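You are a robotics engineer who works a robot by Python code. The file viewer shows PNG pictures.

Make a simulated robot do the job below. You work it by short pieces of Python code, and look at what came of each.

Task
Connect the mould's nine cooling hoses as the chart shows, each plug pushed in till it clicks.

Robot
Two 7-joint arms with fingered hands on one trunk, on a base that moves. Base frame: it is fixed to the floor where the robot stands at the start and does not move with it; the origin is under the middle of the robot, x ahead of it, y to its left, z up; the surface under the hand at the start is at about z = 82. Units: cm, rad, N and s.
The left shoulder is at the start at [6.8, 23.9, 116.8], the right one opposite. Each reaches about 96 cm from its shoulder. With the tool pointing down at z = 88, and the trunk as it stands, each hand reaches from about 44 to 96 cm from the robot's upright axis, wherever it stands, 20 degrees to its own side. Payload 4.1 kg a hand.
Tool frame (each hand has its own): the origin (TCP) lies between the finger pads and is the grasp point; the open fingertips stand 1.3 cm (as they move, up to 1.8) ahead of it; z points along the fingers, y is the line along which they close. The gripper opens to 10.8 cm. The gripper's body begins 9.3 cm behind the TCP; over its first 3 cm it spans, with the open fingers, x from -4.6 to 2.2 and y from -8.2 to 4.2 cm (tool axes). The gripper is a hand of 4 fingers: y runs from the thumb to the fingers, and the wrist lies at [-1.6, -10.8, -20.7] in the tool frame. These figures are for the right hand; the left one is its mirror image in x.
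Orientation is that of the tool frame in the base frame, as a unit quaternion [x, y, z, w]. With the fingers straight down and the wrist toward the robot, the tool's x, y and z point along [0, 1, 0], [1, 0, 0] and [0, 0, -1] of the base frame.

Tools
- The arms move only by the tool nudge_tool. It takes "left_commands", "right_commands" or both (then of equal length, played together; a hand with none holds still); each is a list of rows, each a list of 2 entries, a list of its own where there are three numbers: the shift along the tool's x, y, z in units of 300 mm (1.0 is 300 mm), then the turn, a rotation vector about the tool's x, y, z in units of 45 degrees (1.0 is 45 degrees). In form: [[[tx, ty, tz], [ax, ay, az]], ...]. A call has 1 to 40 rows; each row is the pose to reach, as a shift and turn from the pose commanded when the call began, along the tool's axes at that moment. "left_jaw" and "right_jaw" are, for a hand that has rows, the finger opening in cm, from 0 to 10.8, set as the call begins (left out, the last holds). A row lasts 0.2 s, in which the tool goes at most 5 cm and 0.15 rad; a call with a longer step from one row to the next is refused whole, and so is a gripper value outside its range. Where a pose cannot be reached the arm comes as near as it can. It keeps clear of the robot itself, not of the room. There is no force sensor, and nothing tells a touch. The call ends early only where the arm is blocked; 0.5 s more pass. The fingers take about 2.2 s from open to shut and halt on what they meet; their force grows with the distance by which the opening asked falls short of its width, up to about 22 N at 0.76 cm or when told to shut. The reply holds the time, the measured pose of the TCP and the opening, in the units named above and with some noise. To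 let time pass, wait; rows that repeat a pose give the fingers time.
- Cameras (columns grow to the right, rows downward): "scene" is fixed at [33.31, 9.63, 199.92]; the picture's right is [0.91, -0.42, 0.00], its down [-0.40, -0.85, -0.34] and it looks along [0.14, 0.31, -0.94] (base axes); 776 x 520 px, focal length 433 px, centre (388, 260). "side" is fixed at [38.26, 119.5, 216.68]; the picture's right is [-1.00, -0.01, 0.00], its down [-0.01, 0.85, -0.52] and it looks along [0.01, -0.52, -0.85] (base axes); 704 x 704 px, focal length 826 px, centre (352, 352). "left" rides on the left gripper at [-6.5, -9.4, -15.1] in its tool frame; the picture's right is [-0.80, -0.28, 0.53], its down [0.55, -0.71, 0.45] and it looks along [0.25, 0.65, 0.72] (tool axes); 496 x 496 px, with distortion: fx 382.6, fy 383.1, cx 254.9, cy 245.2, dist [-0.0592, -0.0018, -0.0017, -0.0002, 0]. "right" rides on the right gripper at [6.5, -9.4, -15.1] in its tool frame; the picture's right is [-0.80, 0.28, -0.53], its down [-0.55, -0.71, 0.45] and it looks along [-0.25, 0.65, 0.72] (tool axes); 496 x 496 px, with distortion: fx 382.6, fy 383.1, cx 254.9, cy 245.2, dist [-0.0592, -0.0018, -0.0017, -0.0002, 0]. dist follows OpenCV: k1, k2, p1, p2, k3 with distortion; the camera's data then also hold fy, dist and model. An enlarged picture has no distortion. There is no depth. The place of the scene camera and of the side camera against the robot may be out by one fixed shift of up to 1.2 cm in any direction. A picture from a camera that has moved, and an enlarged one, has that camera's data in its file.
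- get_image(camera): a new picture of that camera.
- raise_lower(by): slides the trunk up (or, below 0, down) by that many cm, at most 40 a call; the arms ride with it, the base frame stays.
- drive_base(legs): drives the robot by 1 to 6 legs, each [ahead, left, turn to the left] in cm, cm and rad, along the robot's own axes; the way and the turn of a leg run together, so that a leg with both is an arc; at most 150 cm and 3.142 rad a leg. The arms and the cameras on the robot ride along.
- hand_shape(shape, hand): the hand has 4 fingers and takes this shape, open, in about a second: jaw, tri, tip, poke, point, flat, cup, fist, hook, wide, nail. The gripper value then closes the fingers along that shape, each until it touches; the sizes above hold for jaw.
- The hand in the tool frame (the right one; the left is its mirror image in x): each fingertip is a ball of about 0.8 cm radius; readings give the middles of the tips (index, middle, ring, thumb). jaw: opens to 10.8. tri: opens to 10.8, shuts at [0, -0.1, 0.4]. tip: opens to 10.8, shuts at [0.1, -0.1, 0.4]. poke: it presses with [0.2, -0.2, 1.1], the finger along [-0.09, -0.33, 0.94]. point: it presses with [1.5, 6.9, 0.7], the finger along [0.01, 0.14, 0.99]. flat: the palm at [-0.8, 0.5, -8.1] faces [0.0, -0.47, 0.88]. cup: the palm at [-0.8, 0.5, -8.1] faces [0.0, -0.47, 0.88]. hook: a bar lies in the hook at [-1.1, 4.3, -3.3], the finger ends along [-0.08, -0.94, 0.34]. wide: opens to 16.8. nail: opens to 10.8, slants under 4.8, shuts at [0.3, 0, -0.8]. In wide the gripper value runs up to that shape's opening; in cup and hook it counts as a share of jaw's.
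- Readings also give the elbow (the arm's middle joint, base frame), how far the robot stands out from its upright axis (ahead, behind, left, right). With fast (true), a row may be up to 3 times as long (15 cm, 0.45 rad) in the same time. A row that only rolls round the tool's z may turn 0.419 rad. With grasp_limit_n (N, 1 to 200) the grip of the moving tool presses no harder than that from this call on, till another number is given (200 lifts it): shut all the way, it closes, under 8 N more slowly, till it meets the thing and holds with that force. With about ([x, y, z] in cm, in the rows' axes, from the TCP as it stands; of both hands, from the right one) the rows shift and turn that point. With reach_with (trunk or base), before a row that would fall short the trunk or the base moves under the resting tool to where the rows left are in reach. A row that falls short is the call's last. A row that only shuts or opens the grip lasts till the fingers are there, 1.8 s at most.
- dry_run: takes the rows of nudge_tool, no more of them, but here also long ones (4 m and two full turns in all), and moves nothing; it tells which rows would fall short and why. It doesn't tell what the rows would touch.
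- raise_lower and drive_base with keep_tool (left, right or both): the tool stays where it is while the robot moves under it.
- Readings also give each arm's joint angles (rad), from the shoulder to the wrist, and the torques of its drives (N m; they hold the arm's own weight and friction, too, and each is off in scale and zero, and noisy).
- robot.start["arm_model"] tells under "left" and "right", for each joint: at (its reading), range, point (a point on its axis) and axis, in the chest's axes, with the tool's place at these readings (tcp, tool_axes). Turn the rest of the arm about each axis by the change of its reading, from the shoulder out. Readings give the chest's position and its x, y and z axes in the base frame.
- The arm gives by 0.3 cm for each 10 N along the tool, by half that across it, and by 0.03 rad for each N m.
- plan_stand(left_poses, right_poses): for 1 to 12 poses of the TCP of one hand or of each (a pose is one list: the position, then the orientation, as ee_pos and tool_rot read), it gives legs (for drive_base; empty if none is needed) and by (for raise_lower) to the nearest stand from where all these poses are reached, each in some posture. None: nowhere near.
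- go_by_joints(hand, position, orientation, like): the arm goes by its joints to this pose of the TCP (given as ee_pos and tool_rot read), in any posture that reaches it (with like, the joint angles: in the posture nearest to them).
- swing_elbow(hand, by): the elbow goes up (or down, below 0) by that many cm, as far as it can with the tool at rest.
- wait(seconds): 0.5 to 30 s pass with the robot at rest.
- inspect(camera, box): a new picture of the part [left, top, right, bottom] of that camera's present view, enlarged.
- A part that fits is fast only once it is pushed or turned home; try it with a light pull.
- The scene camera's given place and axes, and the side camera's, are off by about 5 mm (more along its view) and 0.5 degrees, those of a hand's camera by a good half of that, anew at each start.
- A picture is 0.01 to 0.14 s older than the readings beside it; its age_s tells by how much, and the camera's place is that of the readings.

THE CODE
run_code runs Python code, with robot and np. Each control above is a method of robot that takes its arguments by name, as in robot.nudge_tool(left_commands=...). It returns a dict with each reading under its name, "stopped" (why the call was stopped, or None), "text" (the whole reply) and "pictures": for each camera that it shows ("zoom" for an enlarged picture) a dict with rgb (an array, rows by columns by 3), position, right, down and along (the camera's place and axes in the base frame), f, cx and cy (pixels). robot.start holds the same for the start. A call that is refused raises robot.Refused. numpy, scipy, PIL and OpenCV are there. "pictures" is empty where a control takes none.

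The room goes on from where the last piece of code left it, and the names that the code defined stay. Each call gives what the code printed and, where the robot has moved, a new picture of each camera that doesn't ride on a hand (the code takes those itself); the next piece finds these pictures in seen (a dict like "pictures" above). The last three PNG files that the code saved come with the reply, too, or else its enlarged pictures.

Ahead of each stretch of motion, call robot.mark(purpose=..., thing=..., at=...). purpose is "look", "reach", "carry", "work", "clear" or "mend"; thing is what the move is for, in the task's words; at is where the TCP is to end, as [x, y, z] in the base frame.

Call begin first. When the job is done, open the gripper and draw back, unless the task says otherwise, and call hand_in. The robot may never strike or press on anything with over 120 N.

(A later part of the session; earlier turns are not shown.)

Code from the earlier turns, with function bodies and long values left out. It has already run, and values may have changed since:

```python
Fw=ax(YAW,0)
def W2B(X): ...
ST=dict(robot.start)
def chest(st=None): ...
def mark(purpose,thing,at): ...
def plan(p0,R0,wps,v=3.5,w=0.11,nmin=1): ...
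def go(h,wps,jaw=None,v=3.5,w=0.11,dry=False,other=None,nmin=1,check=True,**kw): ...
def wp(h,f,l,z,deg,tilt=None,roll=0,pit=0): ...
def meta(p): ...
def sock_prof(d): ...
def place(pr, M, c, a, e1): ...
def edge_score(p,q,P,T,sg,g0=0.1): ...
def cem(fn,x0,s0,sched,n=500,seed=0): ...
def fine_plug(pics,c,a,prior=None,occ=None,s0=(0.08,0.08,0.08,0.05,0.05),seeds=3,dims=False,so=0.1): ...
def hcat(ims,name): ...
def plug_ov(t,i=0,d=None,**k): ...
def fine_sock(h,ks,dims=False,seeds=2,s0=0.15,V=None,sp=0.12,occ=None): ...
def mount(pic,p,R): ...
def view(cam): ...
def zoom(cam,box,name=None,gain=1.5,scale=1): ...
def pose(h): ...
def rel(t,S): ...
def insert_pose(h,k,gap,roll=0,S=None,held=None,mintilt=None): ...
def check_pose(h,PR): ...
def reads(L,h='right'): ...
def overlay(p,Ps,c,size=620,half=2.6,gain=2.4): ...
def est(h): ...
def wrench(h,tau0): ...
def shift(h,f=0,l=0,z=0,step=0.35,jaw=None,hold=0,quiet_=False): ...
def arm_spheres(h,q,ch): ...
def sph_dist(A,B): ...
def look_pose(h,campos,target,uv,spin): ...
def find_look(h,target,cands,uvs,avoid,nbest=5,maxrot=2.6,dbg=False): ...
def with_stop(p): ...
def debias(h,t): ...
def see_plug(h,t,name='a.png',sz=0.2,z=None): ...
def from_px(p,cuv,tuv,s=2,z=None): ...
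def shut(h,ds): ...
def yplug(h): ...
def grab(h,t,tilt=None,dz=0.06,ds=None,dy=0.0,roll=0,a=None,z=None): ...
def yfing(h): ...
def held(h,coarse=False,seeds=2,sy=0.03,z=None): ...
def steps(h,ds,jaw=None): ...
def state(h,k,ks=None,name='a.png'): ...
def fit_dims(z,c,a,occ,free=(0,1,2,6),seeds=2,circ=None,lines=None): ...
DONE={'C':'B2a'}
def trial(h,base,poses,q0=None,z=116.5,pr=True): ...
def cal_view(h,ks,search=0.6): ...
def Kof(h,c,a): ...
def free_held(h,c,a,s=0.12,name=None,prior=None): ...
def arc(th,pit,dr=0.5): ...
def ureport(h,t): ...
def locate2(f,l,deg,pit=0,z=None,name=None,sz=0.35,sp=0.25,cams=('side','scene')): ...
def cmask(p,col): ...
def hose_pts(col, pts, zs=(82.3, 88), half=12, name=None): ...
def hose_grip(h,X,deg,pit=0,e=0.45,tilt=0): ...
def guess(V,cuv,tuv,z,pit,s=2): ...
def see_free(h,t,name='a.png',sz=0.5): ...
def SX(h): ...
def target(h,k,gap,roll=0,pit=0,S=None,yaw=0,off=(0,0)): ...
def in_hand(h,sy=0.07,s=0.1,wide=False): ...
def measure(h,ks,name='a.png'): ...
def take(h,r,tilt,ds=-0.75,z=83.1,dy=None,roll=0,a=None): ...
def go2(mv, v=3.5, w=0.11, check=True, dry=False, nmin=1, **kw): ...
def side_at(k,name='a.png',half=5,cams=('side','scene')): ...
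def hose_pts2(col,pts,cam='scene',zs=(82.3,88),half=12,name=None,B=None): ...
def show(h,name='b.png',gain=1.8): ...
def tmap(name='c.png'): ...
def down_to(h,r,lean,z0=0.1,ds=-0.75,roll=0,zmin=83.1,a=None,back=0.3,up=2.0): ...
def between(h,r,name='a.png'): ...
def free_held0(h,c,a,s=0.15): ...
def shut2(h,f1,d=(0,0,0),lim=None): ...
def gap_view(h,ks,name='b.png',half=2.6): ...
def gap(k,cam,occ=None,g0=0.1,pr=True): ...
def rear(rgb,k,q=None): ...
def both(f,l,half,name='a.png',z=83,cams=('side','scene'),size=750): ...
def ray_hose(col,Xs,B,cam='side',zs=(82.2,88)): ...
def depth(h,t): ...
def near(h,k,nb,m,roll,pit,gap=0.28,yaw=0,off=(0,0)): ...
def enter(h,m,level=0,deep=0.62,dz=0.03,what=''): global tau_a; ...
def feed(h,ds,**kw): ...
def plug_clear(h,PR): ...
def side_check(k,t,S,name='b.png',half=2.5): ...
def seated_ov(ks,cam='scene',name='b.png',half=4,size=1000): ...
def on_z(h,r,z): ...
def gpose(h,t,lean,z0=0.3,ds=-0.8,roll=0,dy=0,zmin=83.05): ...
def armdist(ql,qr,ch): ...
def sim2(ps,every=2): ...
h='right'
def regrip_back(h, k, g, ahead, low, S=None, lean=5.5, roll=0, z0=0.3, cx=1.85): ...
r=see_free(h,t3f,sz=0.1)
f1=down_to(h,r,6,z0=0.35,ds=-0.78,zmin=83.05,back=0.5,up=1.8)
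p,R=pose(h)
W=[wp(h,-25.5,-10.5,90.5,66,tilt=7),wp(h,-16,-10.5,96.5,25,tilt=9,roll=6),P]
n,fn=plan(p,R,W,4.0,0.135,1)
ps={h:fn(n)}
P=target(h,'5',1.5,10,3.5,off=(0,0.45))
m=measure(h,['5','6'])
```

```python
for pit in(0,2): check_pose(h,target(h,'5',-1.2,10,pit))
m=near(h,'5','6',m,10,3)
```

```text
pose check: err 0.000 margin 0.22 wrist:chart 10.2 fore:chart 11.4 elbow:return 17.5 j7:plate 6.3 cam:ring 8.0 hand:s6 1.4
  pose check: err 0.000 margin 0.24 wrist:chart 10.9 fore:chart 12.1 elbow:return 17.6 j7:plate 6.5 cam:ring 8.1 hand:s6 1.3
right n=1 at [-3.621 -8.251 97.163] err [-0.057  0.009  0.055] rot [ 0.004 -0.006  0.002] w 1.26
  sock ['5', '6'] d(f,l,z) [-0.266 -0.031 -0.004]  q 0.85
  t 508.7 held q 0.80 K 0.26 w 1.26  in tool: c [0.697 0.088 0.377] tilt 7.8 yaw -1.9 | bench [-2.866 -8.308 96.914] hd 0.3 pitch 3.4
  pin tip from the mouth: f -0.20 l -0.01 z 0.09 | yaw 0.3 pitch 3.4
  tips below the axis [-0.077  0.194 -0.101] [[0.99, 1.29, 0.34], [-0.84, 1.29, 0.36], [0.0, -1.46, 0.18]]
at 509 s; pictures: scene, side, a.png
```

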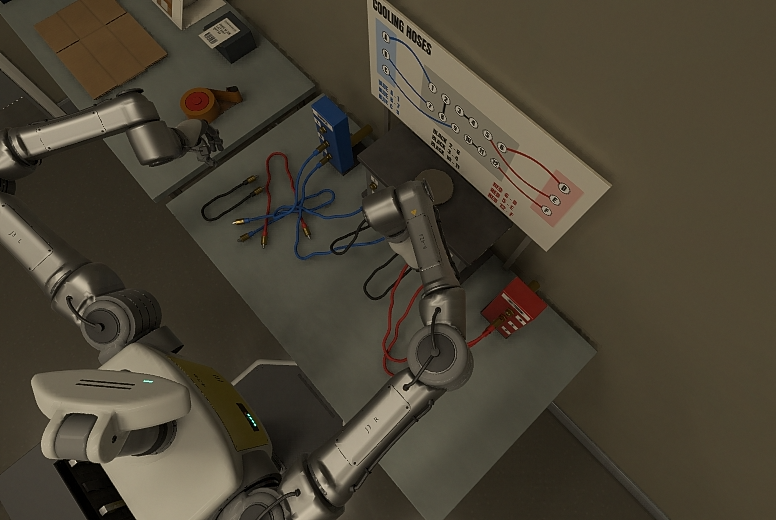

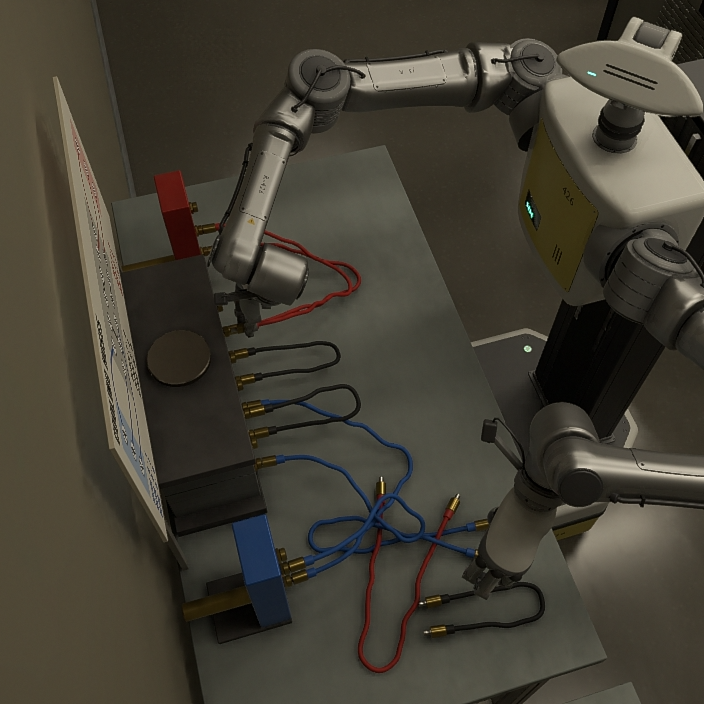

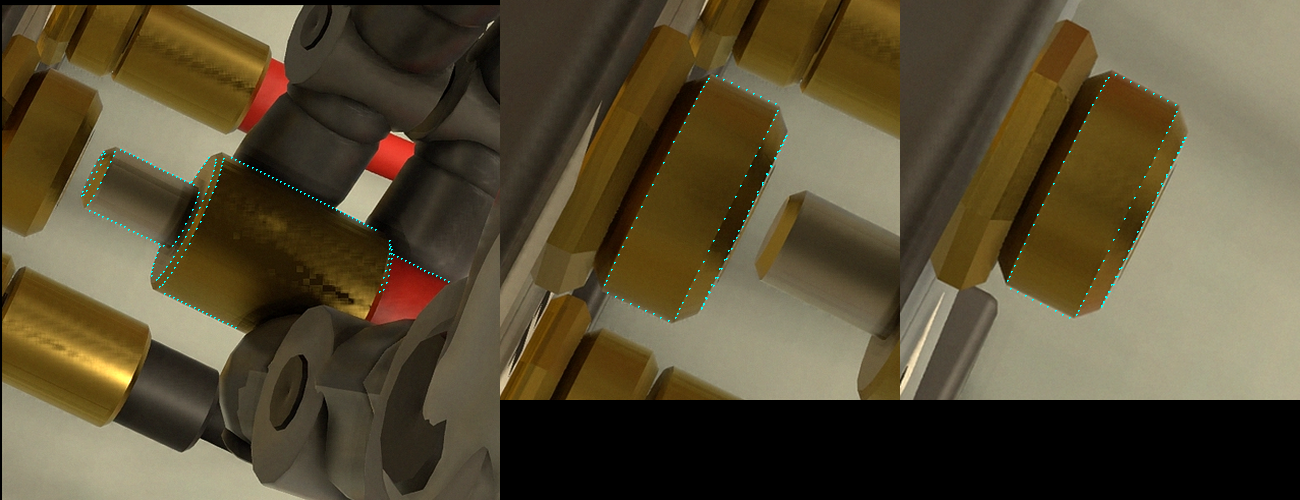

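```python
enter(h,m,level=1,what='red hose plug into socket 5')
t=in_hand(h);depth(h,t);rel(t,m['S']);hcat([t['ov']],'b.png');side_at('5',name='a.png',half=3.5,cams=('side',))
```

```text
feed: asked [ 0.827  0.006 -0.004] went [ 0.702  0.1   -0.01 ] force change [ 4.9  0.6 -0.5] total [ 4.9  0.6 -0.5] w 1.26
  t 509.8 held q 0.67 K 0.28 w 1.26  in tool: c [0.646 0.11  0.428] tilt 6.7 yaw -1.6 | bench [-2.144 -8.209 96.796] hd -0.3 pitch 3.3
  tips below the axis [-0.129  0.106 -0.172] [[0.99, 1.29, 0.34], [-0.84, 1.29, 0.36], [0.0, -1.46, 0.18]]
  pin tip from the mouth: f 0.52 l 0.07 z -0.03 | yaw -0.3 pitch 3.3
at 510 s; pictures: scene, side, b.png, a.png
```

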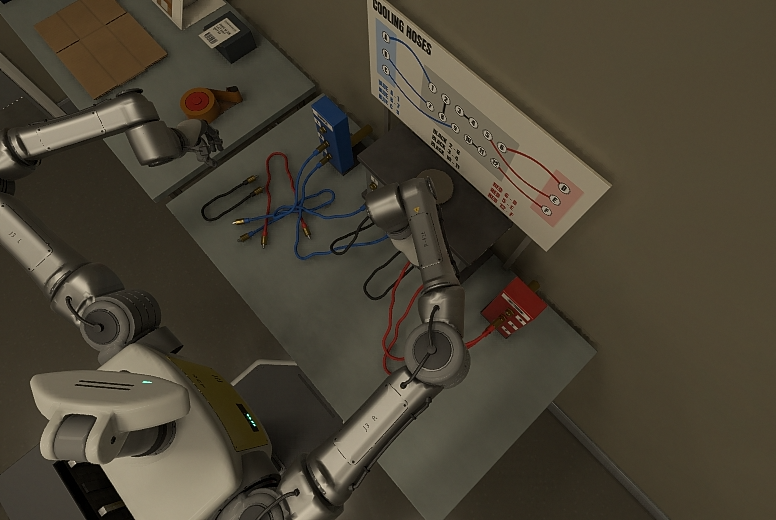

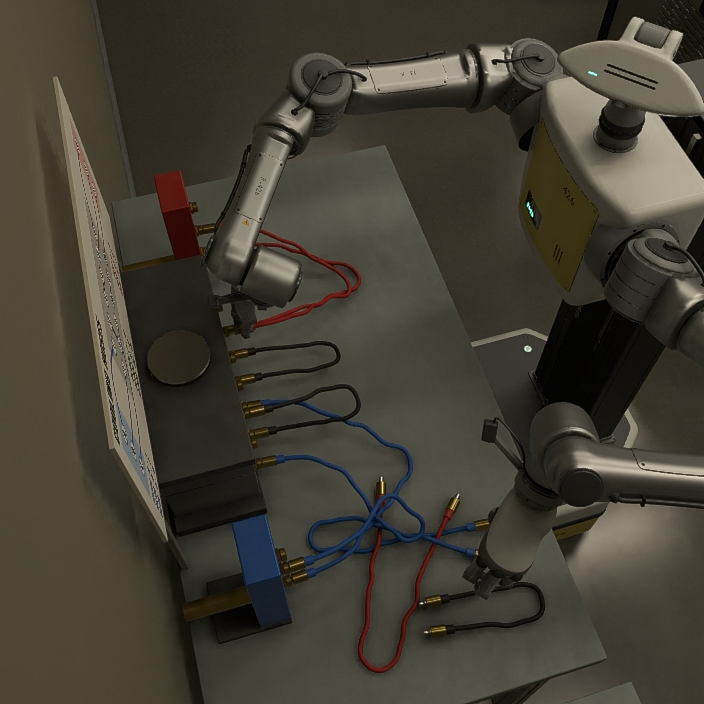

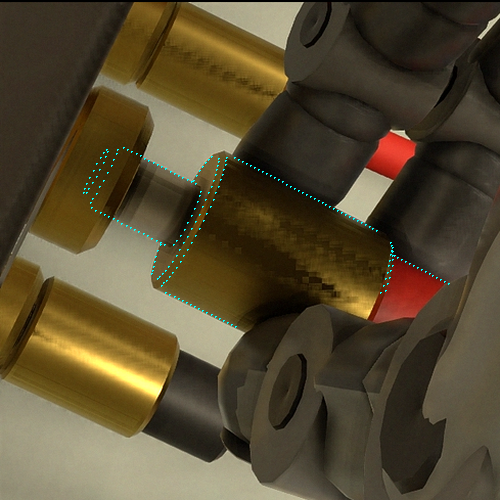

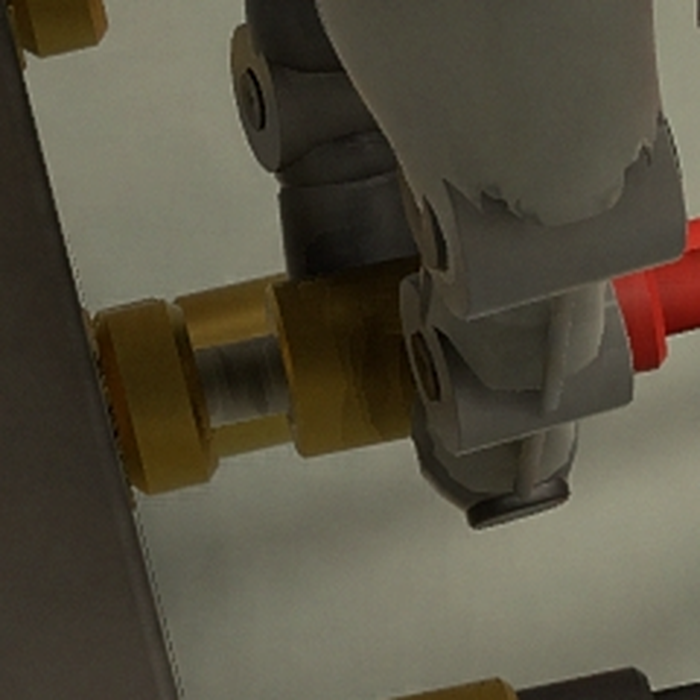

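```python
feed(h,[(0.4,0,0,1.0),(0.8,0,0,1.8),(1.15,0,0,2.2),(1.45,0,0,2.2)])
t=in_hand(h);depth(h,t);hcat([t['ov']],'b.png');side_at('5',name='a.png',half=3.5,cams=('side',))
```

```text
feed: asked [ 1.459 -0.     0.119] went [ 0.966 -0.068  0.121] force change [13.1  4.4  1.4] total [17.9  4.7  1.1] w 1.25
  t 511.6 held q 0.45 K 0.25 w 1.25  in tool: c [0.033 0.086 0.296] tilt 18.0 yaw 2.0 | bench [-1.849 -8.242 96.927] hd -1.8 pitch -11.0
  tips below the axis [-0.187  0.348 -0.105] [[0.9, 1.26, 0.39], [-0.84, 1.29, 0.36], [0.0, -1.46, 0.18]]
at 512 s; pictures: scene, side, b.png, a.png
```

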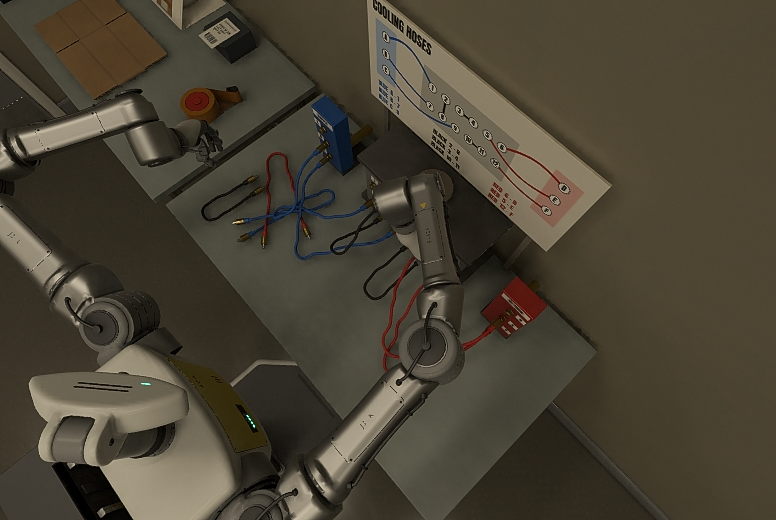

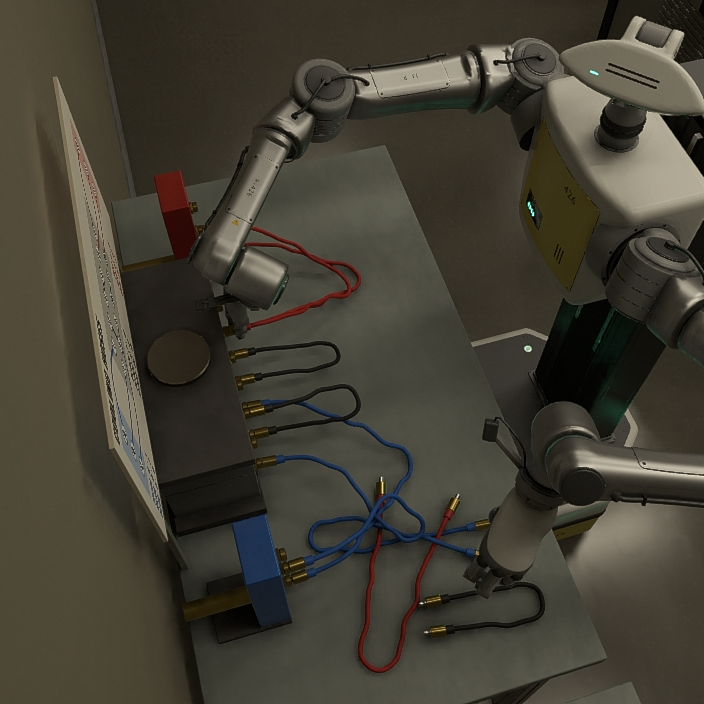

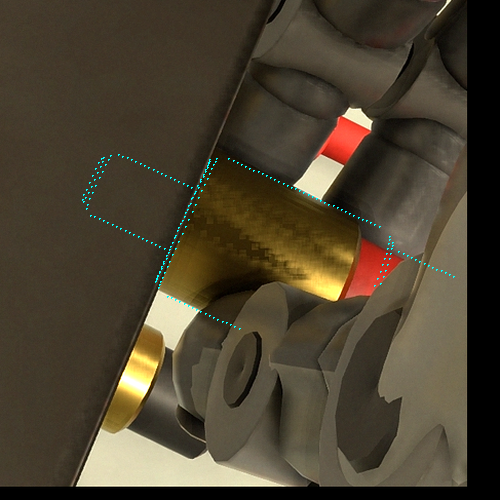

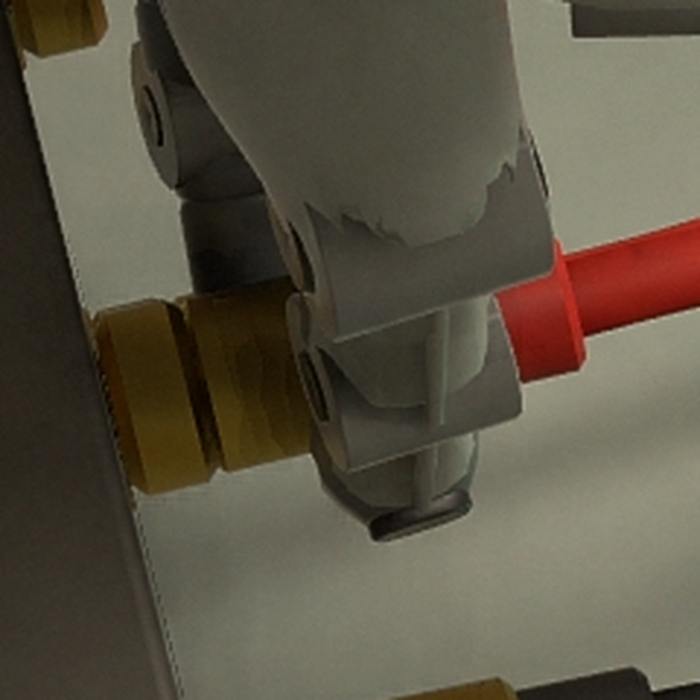

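```python
mark('work','light pull on the red hose plug in socket 5',pose(h)[0]-Fw*0.1)
feed(h,[(-0.5,0,0),(-0.98,0,0)])
side_at('5',name='a.png',half=3.5,cams=('side',));both(-21,32,20,name='b.png',size=900);both(-19,27,9,name='c.png',size=900)
```

```text
feed: asked [-0.98  0.    0.  ] went [-0.112  0.007 -0.06 ] force change [-22.7  -4.2   0.5] total [-4.8  0.8  1.4] w 1.25
at 513 s; pictures: scene, side, a.png, b.png, c.png
```

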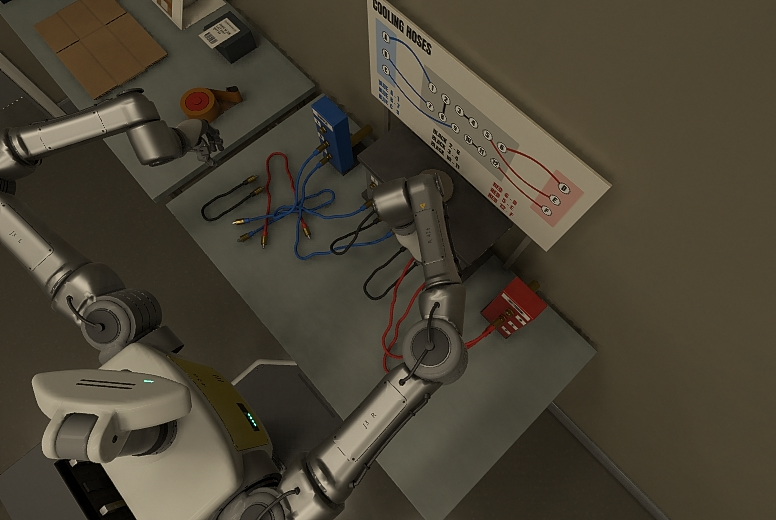

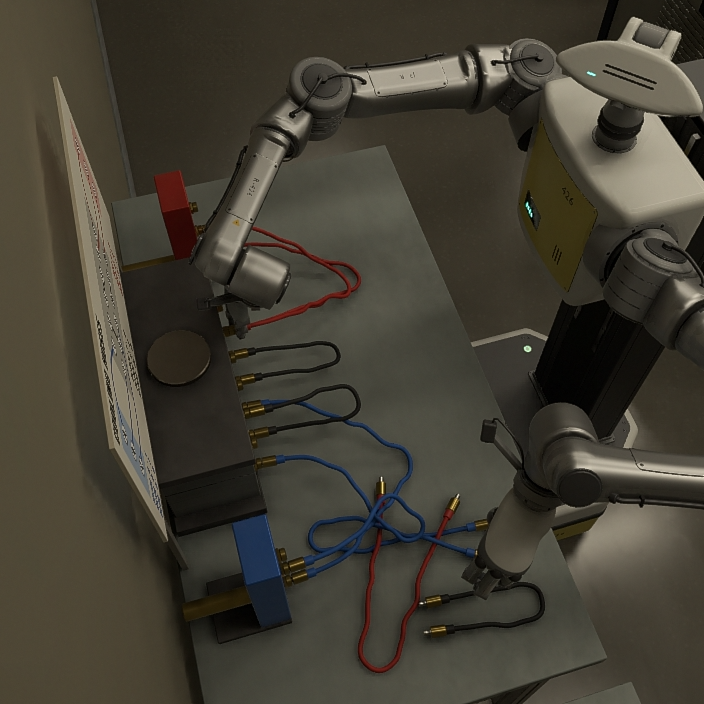

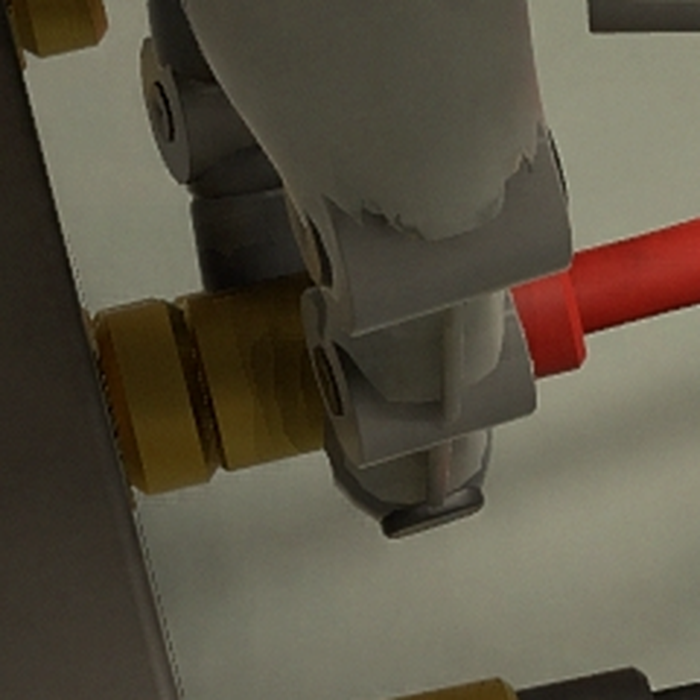

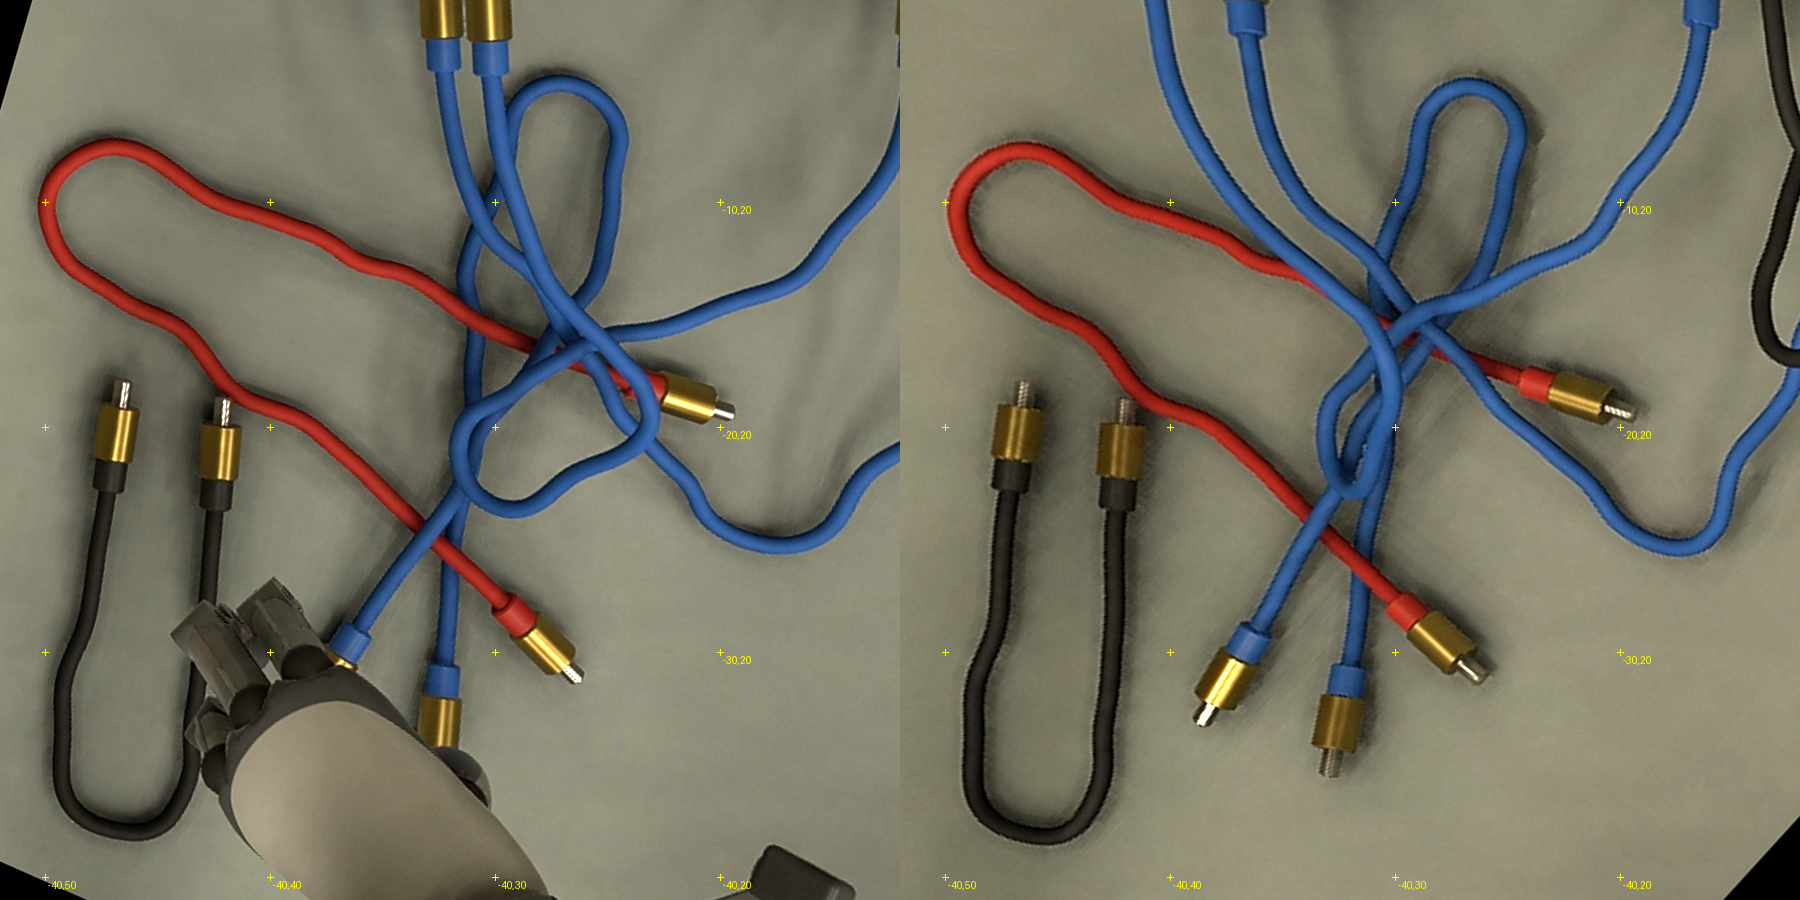

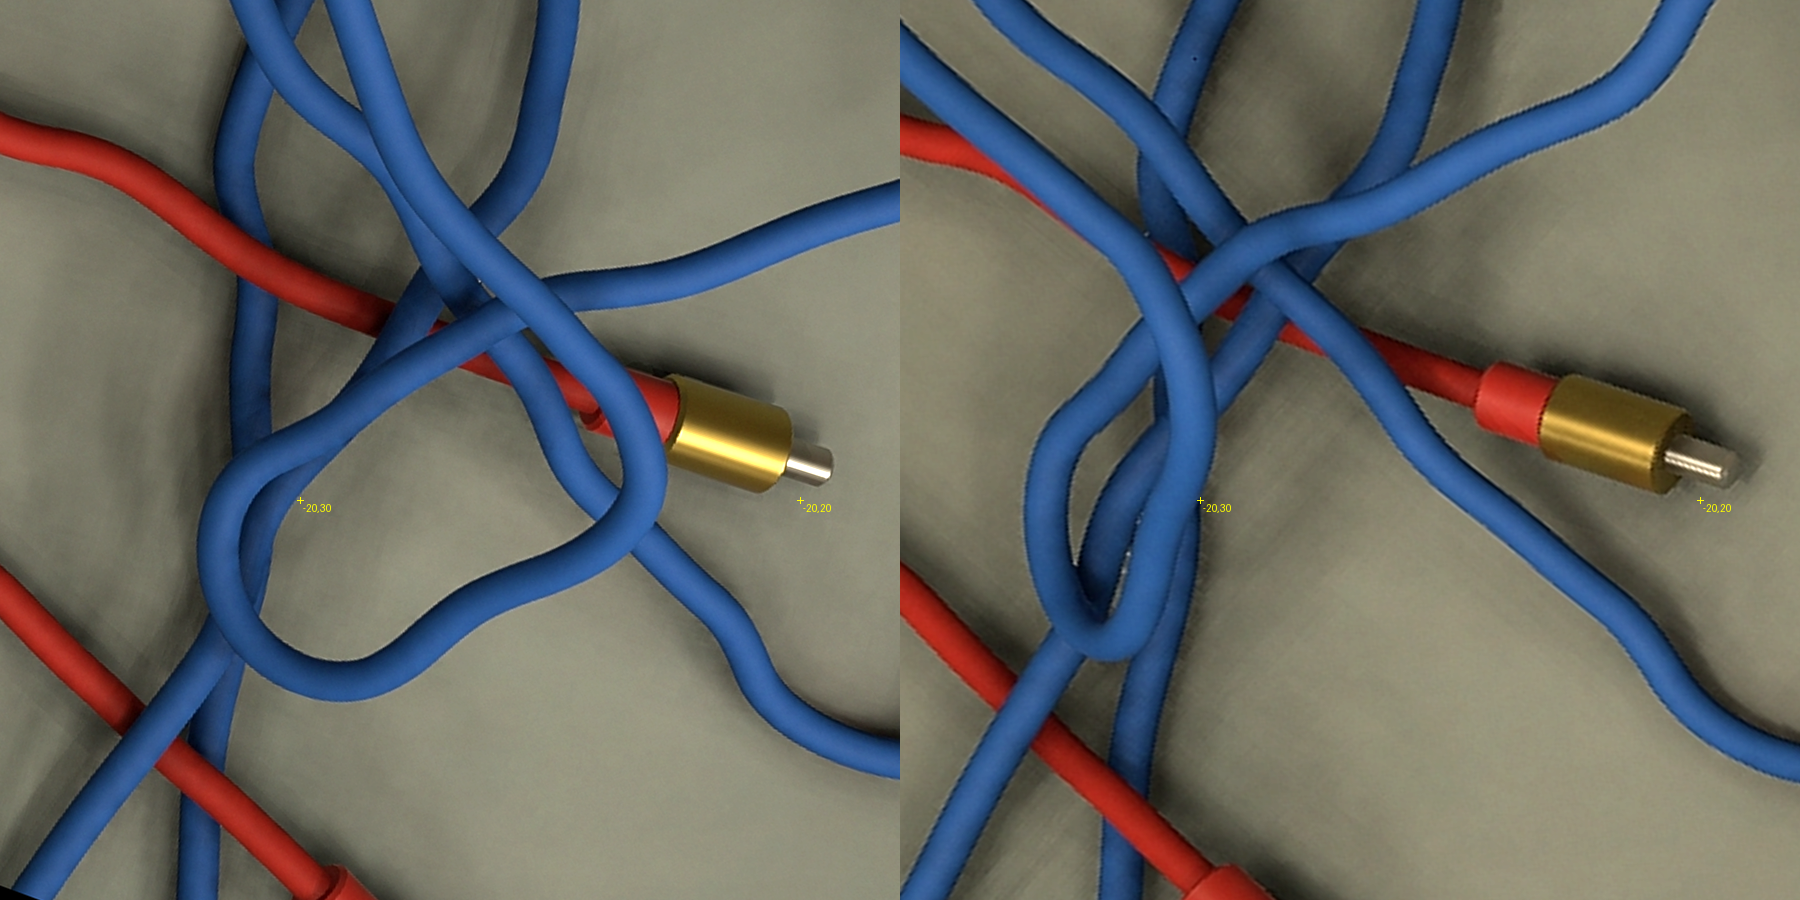

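```python
DONE['5']='R3f'
tb=locate2(-29.7,27.6,-138,pit=-10,z=83.05,name='a.png')
ta=locate2(-18.6,21.3,-105,pit=-3,name='b.png')
print(np.round(ST['left_joint angles'],2))
for bl in(-7.7,0):
    q=trial('left',(-70.2,bl),[wp('left',-27,36,97,-95,tilt=3),gpose('left',tb,0),wp('left',-36,15,87,-115,tilt=5),wp('left',-37,0,90,-90,tilt=5),wp('left',-30,-12,96,-50,tilt=7),wp('left',-16,-15,99,-12,tilt=7),wp('left',-3,-13.75,97.3,0,tilt=9,roll=-10)])
print([ (j['range']) for j in robot.start['arm_model']['left']['joints']] if 'joints' in robot.start['arm_model']['left'] else robot.start['arm_model']['left'].keys())
```

```text
[-29.544  27.909  82.975] hd -134.2 pitch -6.1 inl 123 [79, 94]
[-18.659  21.678  82.946] hd -107.7 pitch -3.4 inl 91 [78, 92]
[ 1.93  2.08 -1.81  2.13 -1.89  1.31 -1.78]
  [-27.  36.  97.] err 0.001 mg 0.19 worst 0.001 0.19 [ 1.2  2.1 -1.6  2.1 -1.5  0.5 -2.8] elbow [-66.  52. 131.] 
  [-28.9  28.4  83.4] err 0.670 mg 0.03 worst 0.670 0.03 [-0.   1.6 -0.4  2.  -1.5  0.6 -3. ] elbow [-61.  54. 115.] 
  [-36.  15.  87.] err 0.168 mg 0.03 worst 0.168 0.03 [ 0.2  1.4 -0.4  2.5 -2.2  1.  -2.3] elbow [-57.  53. 111.] 
  [-37.   0.  90.] err 0.287 mg 0.03 worst 0.392 0.03 [ 1.5  0.7 -1.5  2.5 -2.3  1.8 -0.8] elbow [-24.  25. 121.] 
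  [-30. -12.  96.] err 0.000 mg 0.48 worst 0.001 0.07 [ 2.2  0.3 -1.8  2.  -1.6  1.4 -0.3] elbow [-30.   6. 139.] 
  [-16. -15.  99.] err 0.000 mg 0.42 worst 0.000 0.42 [ 2.1  0.2 -1.9  1.3 -1.2  1.6 -0.4] elbow [-29.   3. 136.] 
  [ -3.  -13.8  97.3] err 0.000 mg 0.42 worst 0.000 0.42 [ 1.9  0.2 -1.9  0.9 -1.3  1.6 -0.6] elbow [-25.   6. 129.] hand:s5 2.0
  [-27.  36.  97.] err 0.000 mg 0.21 worst 0.000 0.21 [ 1.3  1.9 -1.5  2.3 -1.8  0.7 -2.3] elbow [-61.  60. 130.] 
  [-28.9  28.4  83.4] err 0.000 mg 0.06 worst 0.001 0.06 [ 1.1  1.6 -1.6  2.2 -1.9  0.4 -2.9] elbow [-51.  60. 123.] hand:bench 3.1
  [-36.  15.  87.] err 0.328 mg 0.03 worst 0.328 0.03 [ 0.7  1.2 -0.9  2.5 -2.4  1.3 -2. ] elbow [-44.  57. 109.] 
  [-37.   0.  90.] err 0.001 mg 0.06 worst 0.178 0.03 [ 1.8  0.4 -1.7  2.5 -2.2  1.6 -0.6] elbow [-24.  19. 128.] 
  [-30. -12.  96.] err 0.000 mg 0.55 worst 0.001 0.12 [ 2.2  0.1 -1.7  1.8 -1.5  1.4 -0.4] elbow [-31.   8. 138.] 
  [-16. -15.  99.] err 0.000 mg 0.35 worst 0.000 0.35 [ 2.1  0.  -1.9  1.1 -1.2  1.7 -0.5] elbow [-31.   4. 133.] 
  [ -3.  -13.8  97.3] err 0.001 mg 0.33 worst 0.001 0.33 [ 1.9 -0.  -1.9  0.5 -1.3  1.7 -0.7] elbow [-28.   5. 125.] hand:s5 2.0
dict_keys(['at', 'range', 'point', 'axis', 'slides', 'tcp', 'tool_axes'])
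at 513 s; pictures: a.png, b.png
```

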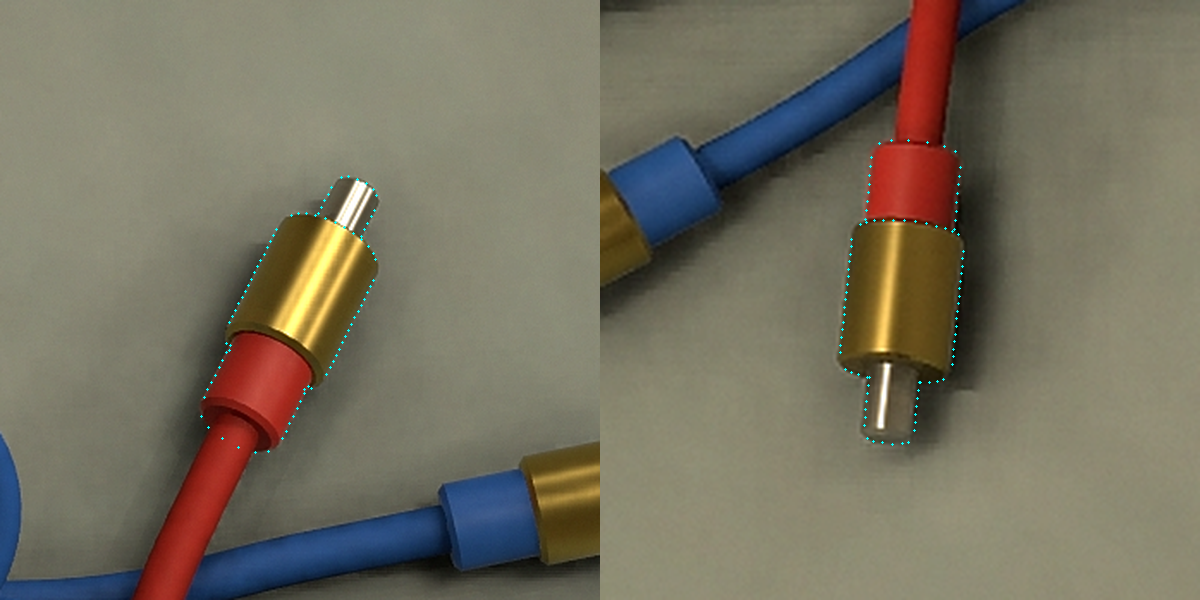

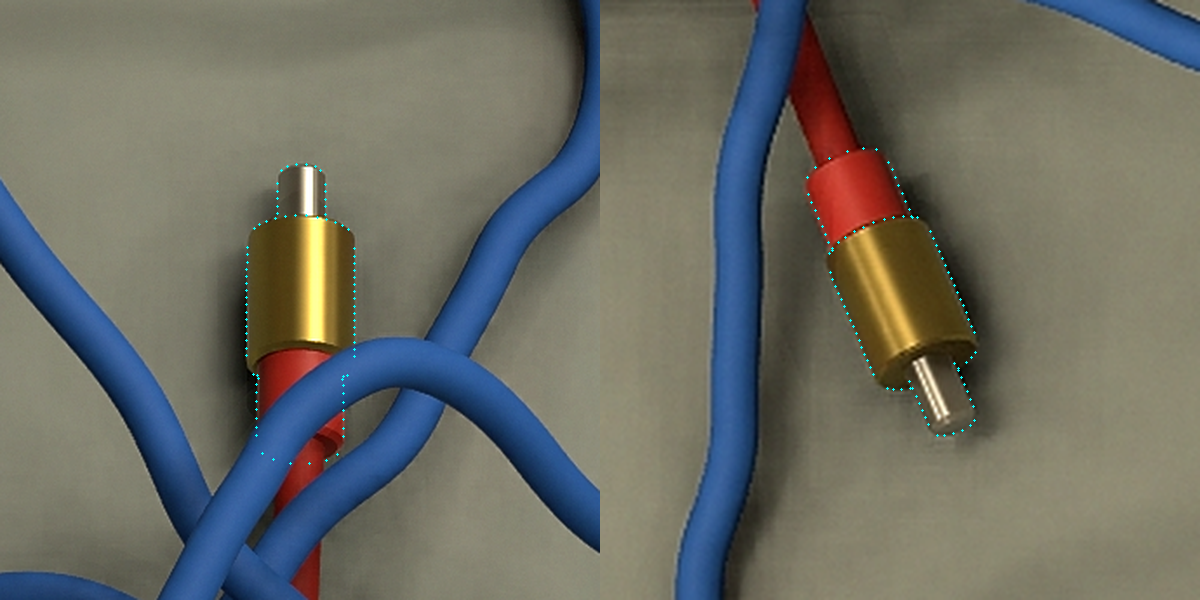

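```python
print(np.round(robot.start['arm_model']['left']['range'],2)); print(ST.keys()); print(W2B(chest()[0]) if isinstance(chest(),tuple) else chest())
path=[wp('left',-27,36,97,-95,tilt=3),gpose('left',tb,1),wp('left',-34,20,85,-120,tilt=5),wp('left',-37,8,87,-100,tilt=5),wp('left',-36,-4,92,-75,tilt=5),wp('left',-29,-13,97,-45,tilt=7),wp('left',-16,-15,99,-12,tilt=7),wp('left',-2,-13.75,97.3,0,tilt=7,roll=-10)]
for b,z in[((-70.2,0),122),((-70.2,0),127),((-70.2,3),124),((-73,6),122),((-76,10),120)]:
    print(b,z);q=trial('left',b,path,z=z)
```

```text
[[-1.15  2.97]
 [-0.4   2.57]
 [-2.57  2.57]
 [ 0.03  2.51]
 [-2.86  2.86]
 [-2.01  2.01]
 [-3.    3.  ]]
dict_keys(['stopped', 'text', 'time_s', 'left_ee_pos', 'left_tool_rot', 'left_gripper_width', 'left_shape', 'left_fingertips', 'left_joint angles', 'left_joint torques', 'left_elbow', 'right_ee_pos', 'right_tool_rot', 'right_gripper_width', 'right_shape', 'right_fingertips', 'right_joint angles', 'right_joint torques', 'right_elbow', 'trunk travel left (down, up)', 'robot x, y, heading', 'stands out', 'chest position', 'chest axes', 'pictures', 'arm_model', "right joints allow a turn about the tool's z of", "left joints allow a turn about the tool's z of"])
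[-69.487  -7.837 116.   ]
(-70.2, 0) 122
  [-27.  36.  97.] err 0.000 mg 0.20 worst 0.000 0.20 [ 1.2  1.9 -1.5  2.3 -2.1  0.7 -2.2] elbow [-58.  60. 134.] 
  [-28.9  28.4  83.4] err 0.001 mg 0.26 worst 0.001 0.21 [ 1.1  1.5 -1.7  2.1 -2.1  0.3 -2.7] elbow [-47.  59. 126.] hand:bench 3.1
  [-34.  20.  85.] err 0.001 mg 0.07 worst 0.001 0.07 [ 0.6  1.4 -1.   2.4 -2.5  0.9 -2.2] elbow [-50.  59. 116.] 
  [-37.   8.  87.] err 0.226 mg 0.03 worst 0.239 0.03 [ 0.8  0.8 -1.2  2.5 -2.7  1.8 -1.6] elbow [-35.  45. 106.] 
  [-36.  -4.  92.] err 0.000 mg 0.30 worst 0.001 0.04 [ 2.   0.1 -1.8  2.2 -2.   1.5 -0.3] elbow [-27.  10. 135.] 
  [-29. -13.  97.] err 0.000 mg 0.46 worst 0.000 0.34 [ 2.1  0.1 -1.8  1.7 -1.5  1.4 -0.3] elbow [-30.   5. 139.] 
  [-16. -15.  99.] err 0.000 mg 0.38 worst 0.000 0.38 [ 2.  -0.  -1.9  1.  -1.3  1.6 -0.4] elbow [-29.   4. 134.] 
  [ -2.  -13.8  97.3] err 0.000 mg 0.27 worst 0.001 0.27 [ 1.8 -0.1 -1.8  0.3 -1.4  1.7 -0.8] elbow [-28.   3. 124.] hand:plate 1.3
(-70.2, 0) 127
  [-27.  36.  97.] err 0.001 mg 0.22 worst 0.001 0.21 [ 1.1  1.8 -1.5  2.3 -2.3  0.6 -2. ] elbow [-55.  60. 137.] 
  [-28.9  28.4  83.4] err 0.000 mg 0.37 worst 0.001 0.23 [ 1.   1.4 -1.7  2.1 -2.3  0.3 -2.6] elbow [-46.  59. 127.] hand:bench 3.1
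  [-34.  20.  85.] err 0.001 mg 0.16 worst 0.001 0.16 [ 0.4  1.3 -1.   2.4 -2.6  0.8 -2.3] elbow [-51.  59. 116.] 
  [-37.   8.  87.] err 0.109 mg 0.03 worst 0.109 0.03 [ 0.6  0.8 -1.1  2.5 -2.8  1.7 -1.8] elbow [-42.  46. 104.] 
  [-36.  -4.  92.] err 0.000 mg 0.35 worst 0.001 0.03 [ 1.8  0.1 -1.9  2.2 -2.1  1.5 -0.3] elbow [-26.  10. 134.] 
  [-29. -13.  97.] err 0.000 mg 0.39 worst 0.000 0.39 [ 2.  -0.  -1.8  1.7 -1.6  1.4 -0.3] elbow [-29.   5. 139.] 
  [-16. -15.  99.] err 0.000 mg 0.33 worst 0.000 0.33 [ 1.9 -0.1 -1.9  1.  -1.4  1.6 -0.4] elbow [-29.   4. 135.] 
  [ -2.  -13.8  97.3] err 0.000 mg 0.15 worst 0.001 0.15 [ 1.7 -0.2 -1.8  0.2 -1.5  1.6 -0.8] elbow [-30.   2. 125.] hand:plate 1.3
(-70.2, 3) 124
  [-27.  36.  97.] err 0.001 mg 0.15 worst 0.001 0.15 [ 1.2  1.8 -1.5  2.4 -2.2  0.7 -2. ] elbow [-54.  63. 134.] 
  [-28.9  28.4  83.4] err 0.000 mg 0.36 worst 0.001 0.16 [ 0.9  1.4 -1.5  2.1 -2.3  0.4 -2.6] elbow [-46.  61. 124.] hand:bench 3.1
  [-34.  20.  85.] err 0.001 mg 0.09 worst 0.001 0.09 [ 0.5  1.2 -1.   2.4 -2.5  1.  -2.2] elbow [-49.  60. 112.] 
  [-37.   8.  87.] err 0.086 mg 0.03 worst 0.123 0.03 [ 0.9  0.7 -1.3  2.5 -2.8  1.8 -1.5] elbow [-33.  44. 106.] 
  [-36.  -4.  92.] err 0.000 mg 0.40 worst 0.001 0.05 [ 1.9  0.1 -1.8  2.1 -2.   1.5 -0.3] elbow [-27.  10. 135.] 
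  [-29. -13.  97.] err 0.000 mg 0.37 worst 0.000 0.37 [ 2.1 -0.  -1.8  1.6 -1.5  1.5 -0.3] elbow [-31.   6. 139.] 
  [-16. -15.  99.] err 0.000 mg 0.28 worst 0.000 0.28 [ 2.  -0.1 -1.9  0.9 -1.3  1.7 -0.5] elbow [-30.   4. 133.] 
  [ -2.  -13.8  97.3] err 0.365 mg 0.03 worst 0.365 0.03 [ 1.7 -0.4 -1.8  0.1 -1.5  1.7 -1. ] elbow [-33.   0. 121.] 
(-73, 6) 122
  [-27.  36.  97.] err 0.001 mg 0.18 worst 0.001 0.18 [ 1.3  1.7 -1.5  2.3 -2.2  0.8 -2. ] elbow [-53.  65. 132.] 
  [-28.9  28.4  83.4] err 0.000 mg 0.38 worst 0.001 0.19 [ 1.1  1.4 -1.6  2.1 -2.2  0.5 -2.6] elbow [-46.  63. 123.] hand:bench 3.1
  [-34.  20.  85.] err 0.001 mg 0.12 worst 0.001 0.12 [ 0.7  1.1 -1.1  2.4 -2.5  1.  -2.1] elbow [-45.  61. 112.] 
  [-37.   8.  87.] err 0.000 mg 0.08 worst 0.001 0.04 [ 1.1  0.6 -1.4  2.4 -2.6  1.7 -1.3] elbow [-30.  42. 111.] 
  [-36.  -4.  92.] err 0.000 mg 0.49 worst 0.001 0.11 [ 2.   0.1 -1.8  2.  -1.9  1.4 -0.4] elbow [-30.  14. 135.] 
  [-29. -13.  97.] err 0.000 mg 0.36 worst 0.000 0.36 [ 2.1 -0.  -1.8  1.5 -1.5  1.5 -0.5] elbow [-34.   9. 137.] 
  [-16. -15.  99.] err 0.001 mg 0.17 worst 0.001 0.17 [ 2.  -0.2 -1.9  0.6 -1.3  1.7 -0.7] elbow [-35.   5. 129.] 
  [ -2.  -13.8  97.3] err 0.828 mg 0.03 worst 0.828 0.03 [ 1.7 -0.4 -1.7  0.1 -1.6  1.7 -1.5] elbow [-36.   3. 119.] 
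(-76, 10) 120
  [-27.  36.  97.] err 0.000 mg 0.23 worst 0.000 0.21 [ 1.4  1.5 -1.5  2.3 -2.1  0.9 -1.9] elbow [-52.  67. 130.] 
  [-28.9  28.4  83.4] err 0.000 mg 0.41 worst 0.000 0.24 [ 1.2  1.3 -1.6  2.1 -2.2  0.5 -2.5] elbow [-45.  64. 121.] hand:bench 3.1
  [-34.  20.  85.] err 0.001 mg 0.18 worst 0.001 0.18 [ 1.   1.  -1.2  2.3 -2.5  1.1 -2. ] elbow [-42.  61. 113.] 
  [-37.   8.  87.] err 0.001 mg 0.21 worst 0.001 0.14 [ 1.4  0.5 -1.5  2.3 -2.5  1.6 -1.2] elbow [-30.  40. 117.] 
  [-36.  -4.  92.] err 0.000 mg 0.49 worst 0.001 0.25 [ 2.   0.1 -1.7  1.9 -1.9  1.4 -0.6] elbow [-34.  18. 134.] 
  [-29. -13.  97.] err 0.000 mg 0.31 worst 0.000 0.31 [ 2.1 -0.1 -1.8  1.2 -1.5  1.5 -0.6] elbow [-38.  11. 134.] 
  [-16. -15.  99.] err 0.295 mg 0.03 worst 0.295 0.03 [ 1.9 -0.4 -1.9  0.1 -1.5  1.8 -1.1] elbow [-40.   6. 122.] 
  [ -2.  -13.8  97.3] err 0.804 mg 0.03 worst 0.929 0.03 [ 1.6 -0.3  0.   0.4 -2.8  1.9 -0.9] elbow [-36.  11. 119.]
at 513 s; pictures: none, as the robot has not moved
```

```python
print(ST['trunk travel left (down, up)'])
path=[wp('left',-27,36,97,-95,tilt=3),gpose('left',tb,1),wp('left',-32.5,20,85,-108,tilt=4),wp('left',-33.5,8,86,-85,tilt=5),wp('left',-33,-4,90,-65,tilt=5),wp('left',-27,-13,97,-38,tilt=7),wp('left',-16,-15,99,-12,tilt=7),wp('left',-2,-13.75,97.3,0,tilt=7,roll=-10)]
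for b,z in[((-70.2,-7.7),124),((-70.2,-7.7),128),((-70.2,-3),123)]:
    print(b,z);q=trial('left',b,path,z=z)
```

```text
[-66.8, 27.2]
(-70.2, -7.7) 124
  [-27.  36.  97.] err 0.000 mg 0.39 worst 0.000 0.33 [ 1.1  2.  -1.6  2.1 -1.8  0.4 -2.6] elbow [-62.  52. 137.] 
  [-28.9  28.4  83.4] err 0.756 mg 0.03 worst 0.756 0.03 [ 0.   1.4 -0.5  1.9 -1.5  0.6 -3. ] elbow [-61.  54. 117.] 
  [-32.5  20.   85. ] err 0.001 mg 0.16 worst 0.001 0.11 [ 0.1  1.4 -0.6  2.3 -2.5  0.8 -2.3] elbow [-58.  53. 117.] 
  [-33.5   8.   86. ] err 0.128 mg 0.03 worst 0.128 0.03 [ 0.4  0.9 -0.8  2.5 -2.8  1.7 -1.8] elbow [-48.  44. 102.] 
  [-33.  -4.  90.] err 0.000 mg 0.25 worst 0.010 0.03 [ 1.7  0.3 -1.9  2.3 -2.1  1.6 -0.2] elbow [-24.  10. 131.] 
  [-27. -13.  97.] err 0.000 mg 0.58 worst 0.000 0.29 [ 2.   0.2 -1.9  1.8 -1.6  1.4 -0.2] elbow [-28.   3. 140.] 
  [-16. -15.  99.] err 0.000 mg 0.46 worst 0.000 0.46 [ 2.   0.1 -1.9  1.3 -1.3  1.6 -0.3] elbow [-27.   3. 138.] 
  [ -2.  -13.8  97.3] err 0.000 mg 0.44 worst 0.000 0.44 [ 1.8  0.1 -1.9  0.8 -1.4  1.6 -0.6] elbow [-25.   5. 130.] hand:plate 1.3
(-70.2, -7.7) 128
  [-27.  36.  97.] err 0.000 mg 0.41 worst 0.000 0.32 [ 1.1  1.9 -1.6  2.1 -2.   0.4 -2.4] elbow [-59.  53. 139.] 
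  [-28.9  28.4  83.4] err 0.000 mg 0.43 worst 0.001 0.14 [ 1.3  1.5 -2.1  1.9 -2.4 -0.  -2.5] elbow [-45.  50. 133.] hand:bench 3.1
  [-32.5  20.   85. ] err 0.001 mg 0.22 worst 0.001 0.22 [ 0.2  1.4 -0.8  2.3 -2.6  0.8 -2.2] elbow [-56.  53. 120.] 
  [-33.5   8.   86. ] err 0.135 mg 0.03 worst 0.135 0.03 [ 0.3  0.9 -0.9  2.5 -2.8  1.6 -1.8] elbow [-51.  44. 105.] 
  [-33.  -4.  90.] err 0.001 mg 0.30 worst 0.021 0.03 [ 1.6  0.3 -1.9  2.2 -2.3  1.6 -0.3] elbow [-23.  12. 130.] 
  [-27. -13.  97.] err 0.000 mg 0.54 worst 0.000 0.34 [ 1.9  0.1 -1.9  1.8 -1.7  1.4 -0.2] elbow [-27.   2. 140.] 
  [-16. -15.  99.] err 0.000 mg 0.47 worst 0.000 0.47 [ 1.9  0.1 -1.9  1.3 -1.4  1.5 -0.3] elbow [-26.   2. 138.] 
  [ -2.  -13.8  97.3] err 0.000 mg 0.47 worst 0.000 0.47 [ 1.7  0.1 -1.8  0.7 -1.5  1.5 -0.6] elbow [-25.   4. 131.] hand:plate 1.3
(-70.2, -3) 123
  [-27.  36.  97.] err 0.000 mg 0.27 worst 0.000 0.26 [ 1.2  1.9 -1.5  2.2 -2.   0.5 -2.3] elbow [-60.  57. 135.] 
  [-28.9  28.4  83.4] err 0.000 mg 0.17 worst 0.001 0.13 [ 1.3  1.5 -2.   2.1 -2.1  0.1 -2.8] elbow [-47.  55. 129.] hand:bench 3.1
  [-32.5  20.   85. ] err 0.001 mg 0.08 worst 0.001 0.08 [ 0.4  1.3 -0.9  2.4 -2.6  1.  -2.1] elbow [-52.  57. 115.] 
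  [-33.5   8.   86. ] err 0.072 mg 0.03 worst 0.111 0.03 [ 0.8  0.8 -1.2  2.5 -2.8  1.8 -1.4] elbow [-36.  43. 106.] 
  [-33.  -4.  90.] err 0.000 mg 0.36 worst 0.001 0.05 [ 1.9  0.2 -1.9  2.2 -2.   1.5 -0.2] elbow [-25.   9. 134.] 
  [-27. -13.  97.] err 0.000 mg 0.50 worst 0.000 0.40 [ 2.1  0.1 -1.8  1.7 -1.5  1.4 -0.3] elbow [-29.   5. 139.] 
  [-16. -15.  99.] err 0.000 mg 0.41 worst 0.000 0.41 [ 2.   0.  -1.9  1.2 -1.3  1.6 -0.4] elbow [-28.   3. 136.] 
  [ -2.  -13.8  97.3] err 0.001 mg 0.38 worst 0.001 0.38 [ 1.8 -0.  -1.9  0.5 -1.4  1.6 -0.7] elbow [-26.   4. 127.] hand:plate 1.3
at 513 s; pictures: none, as the robot has not moved
```

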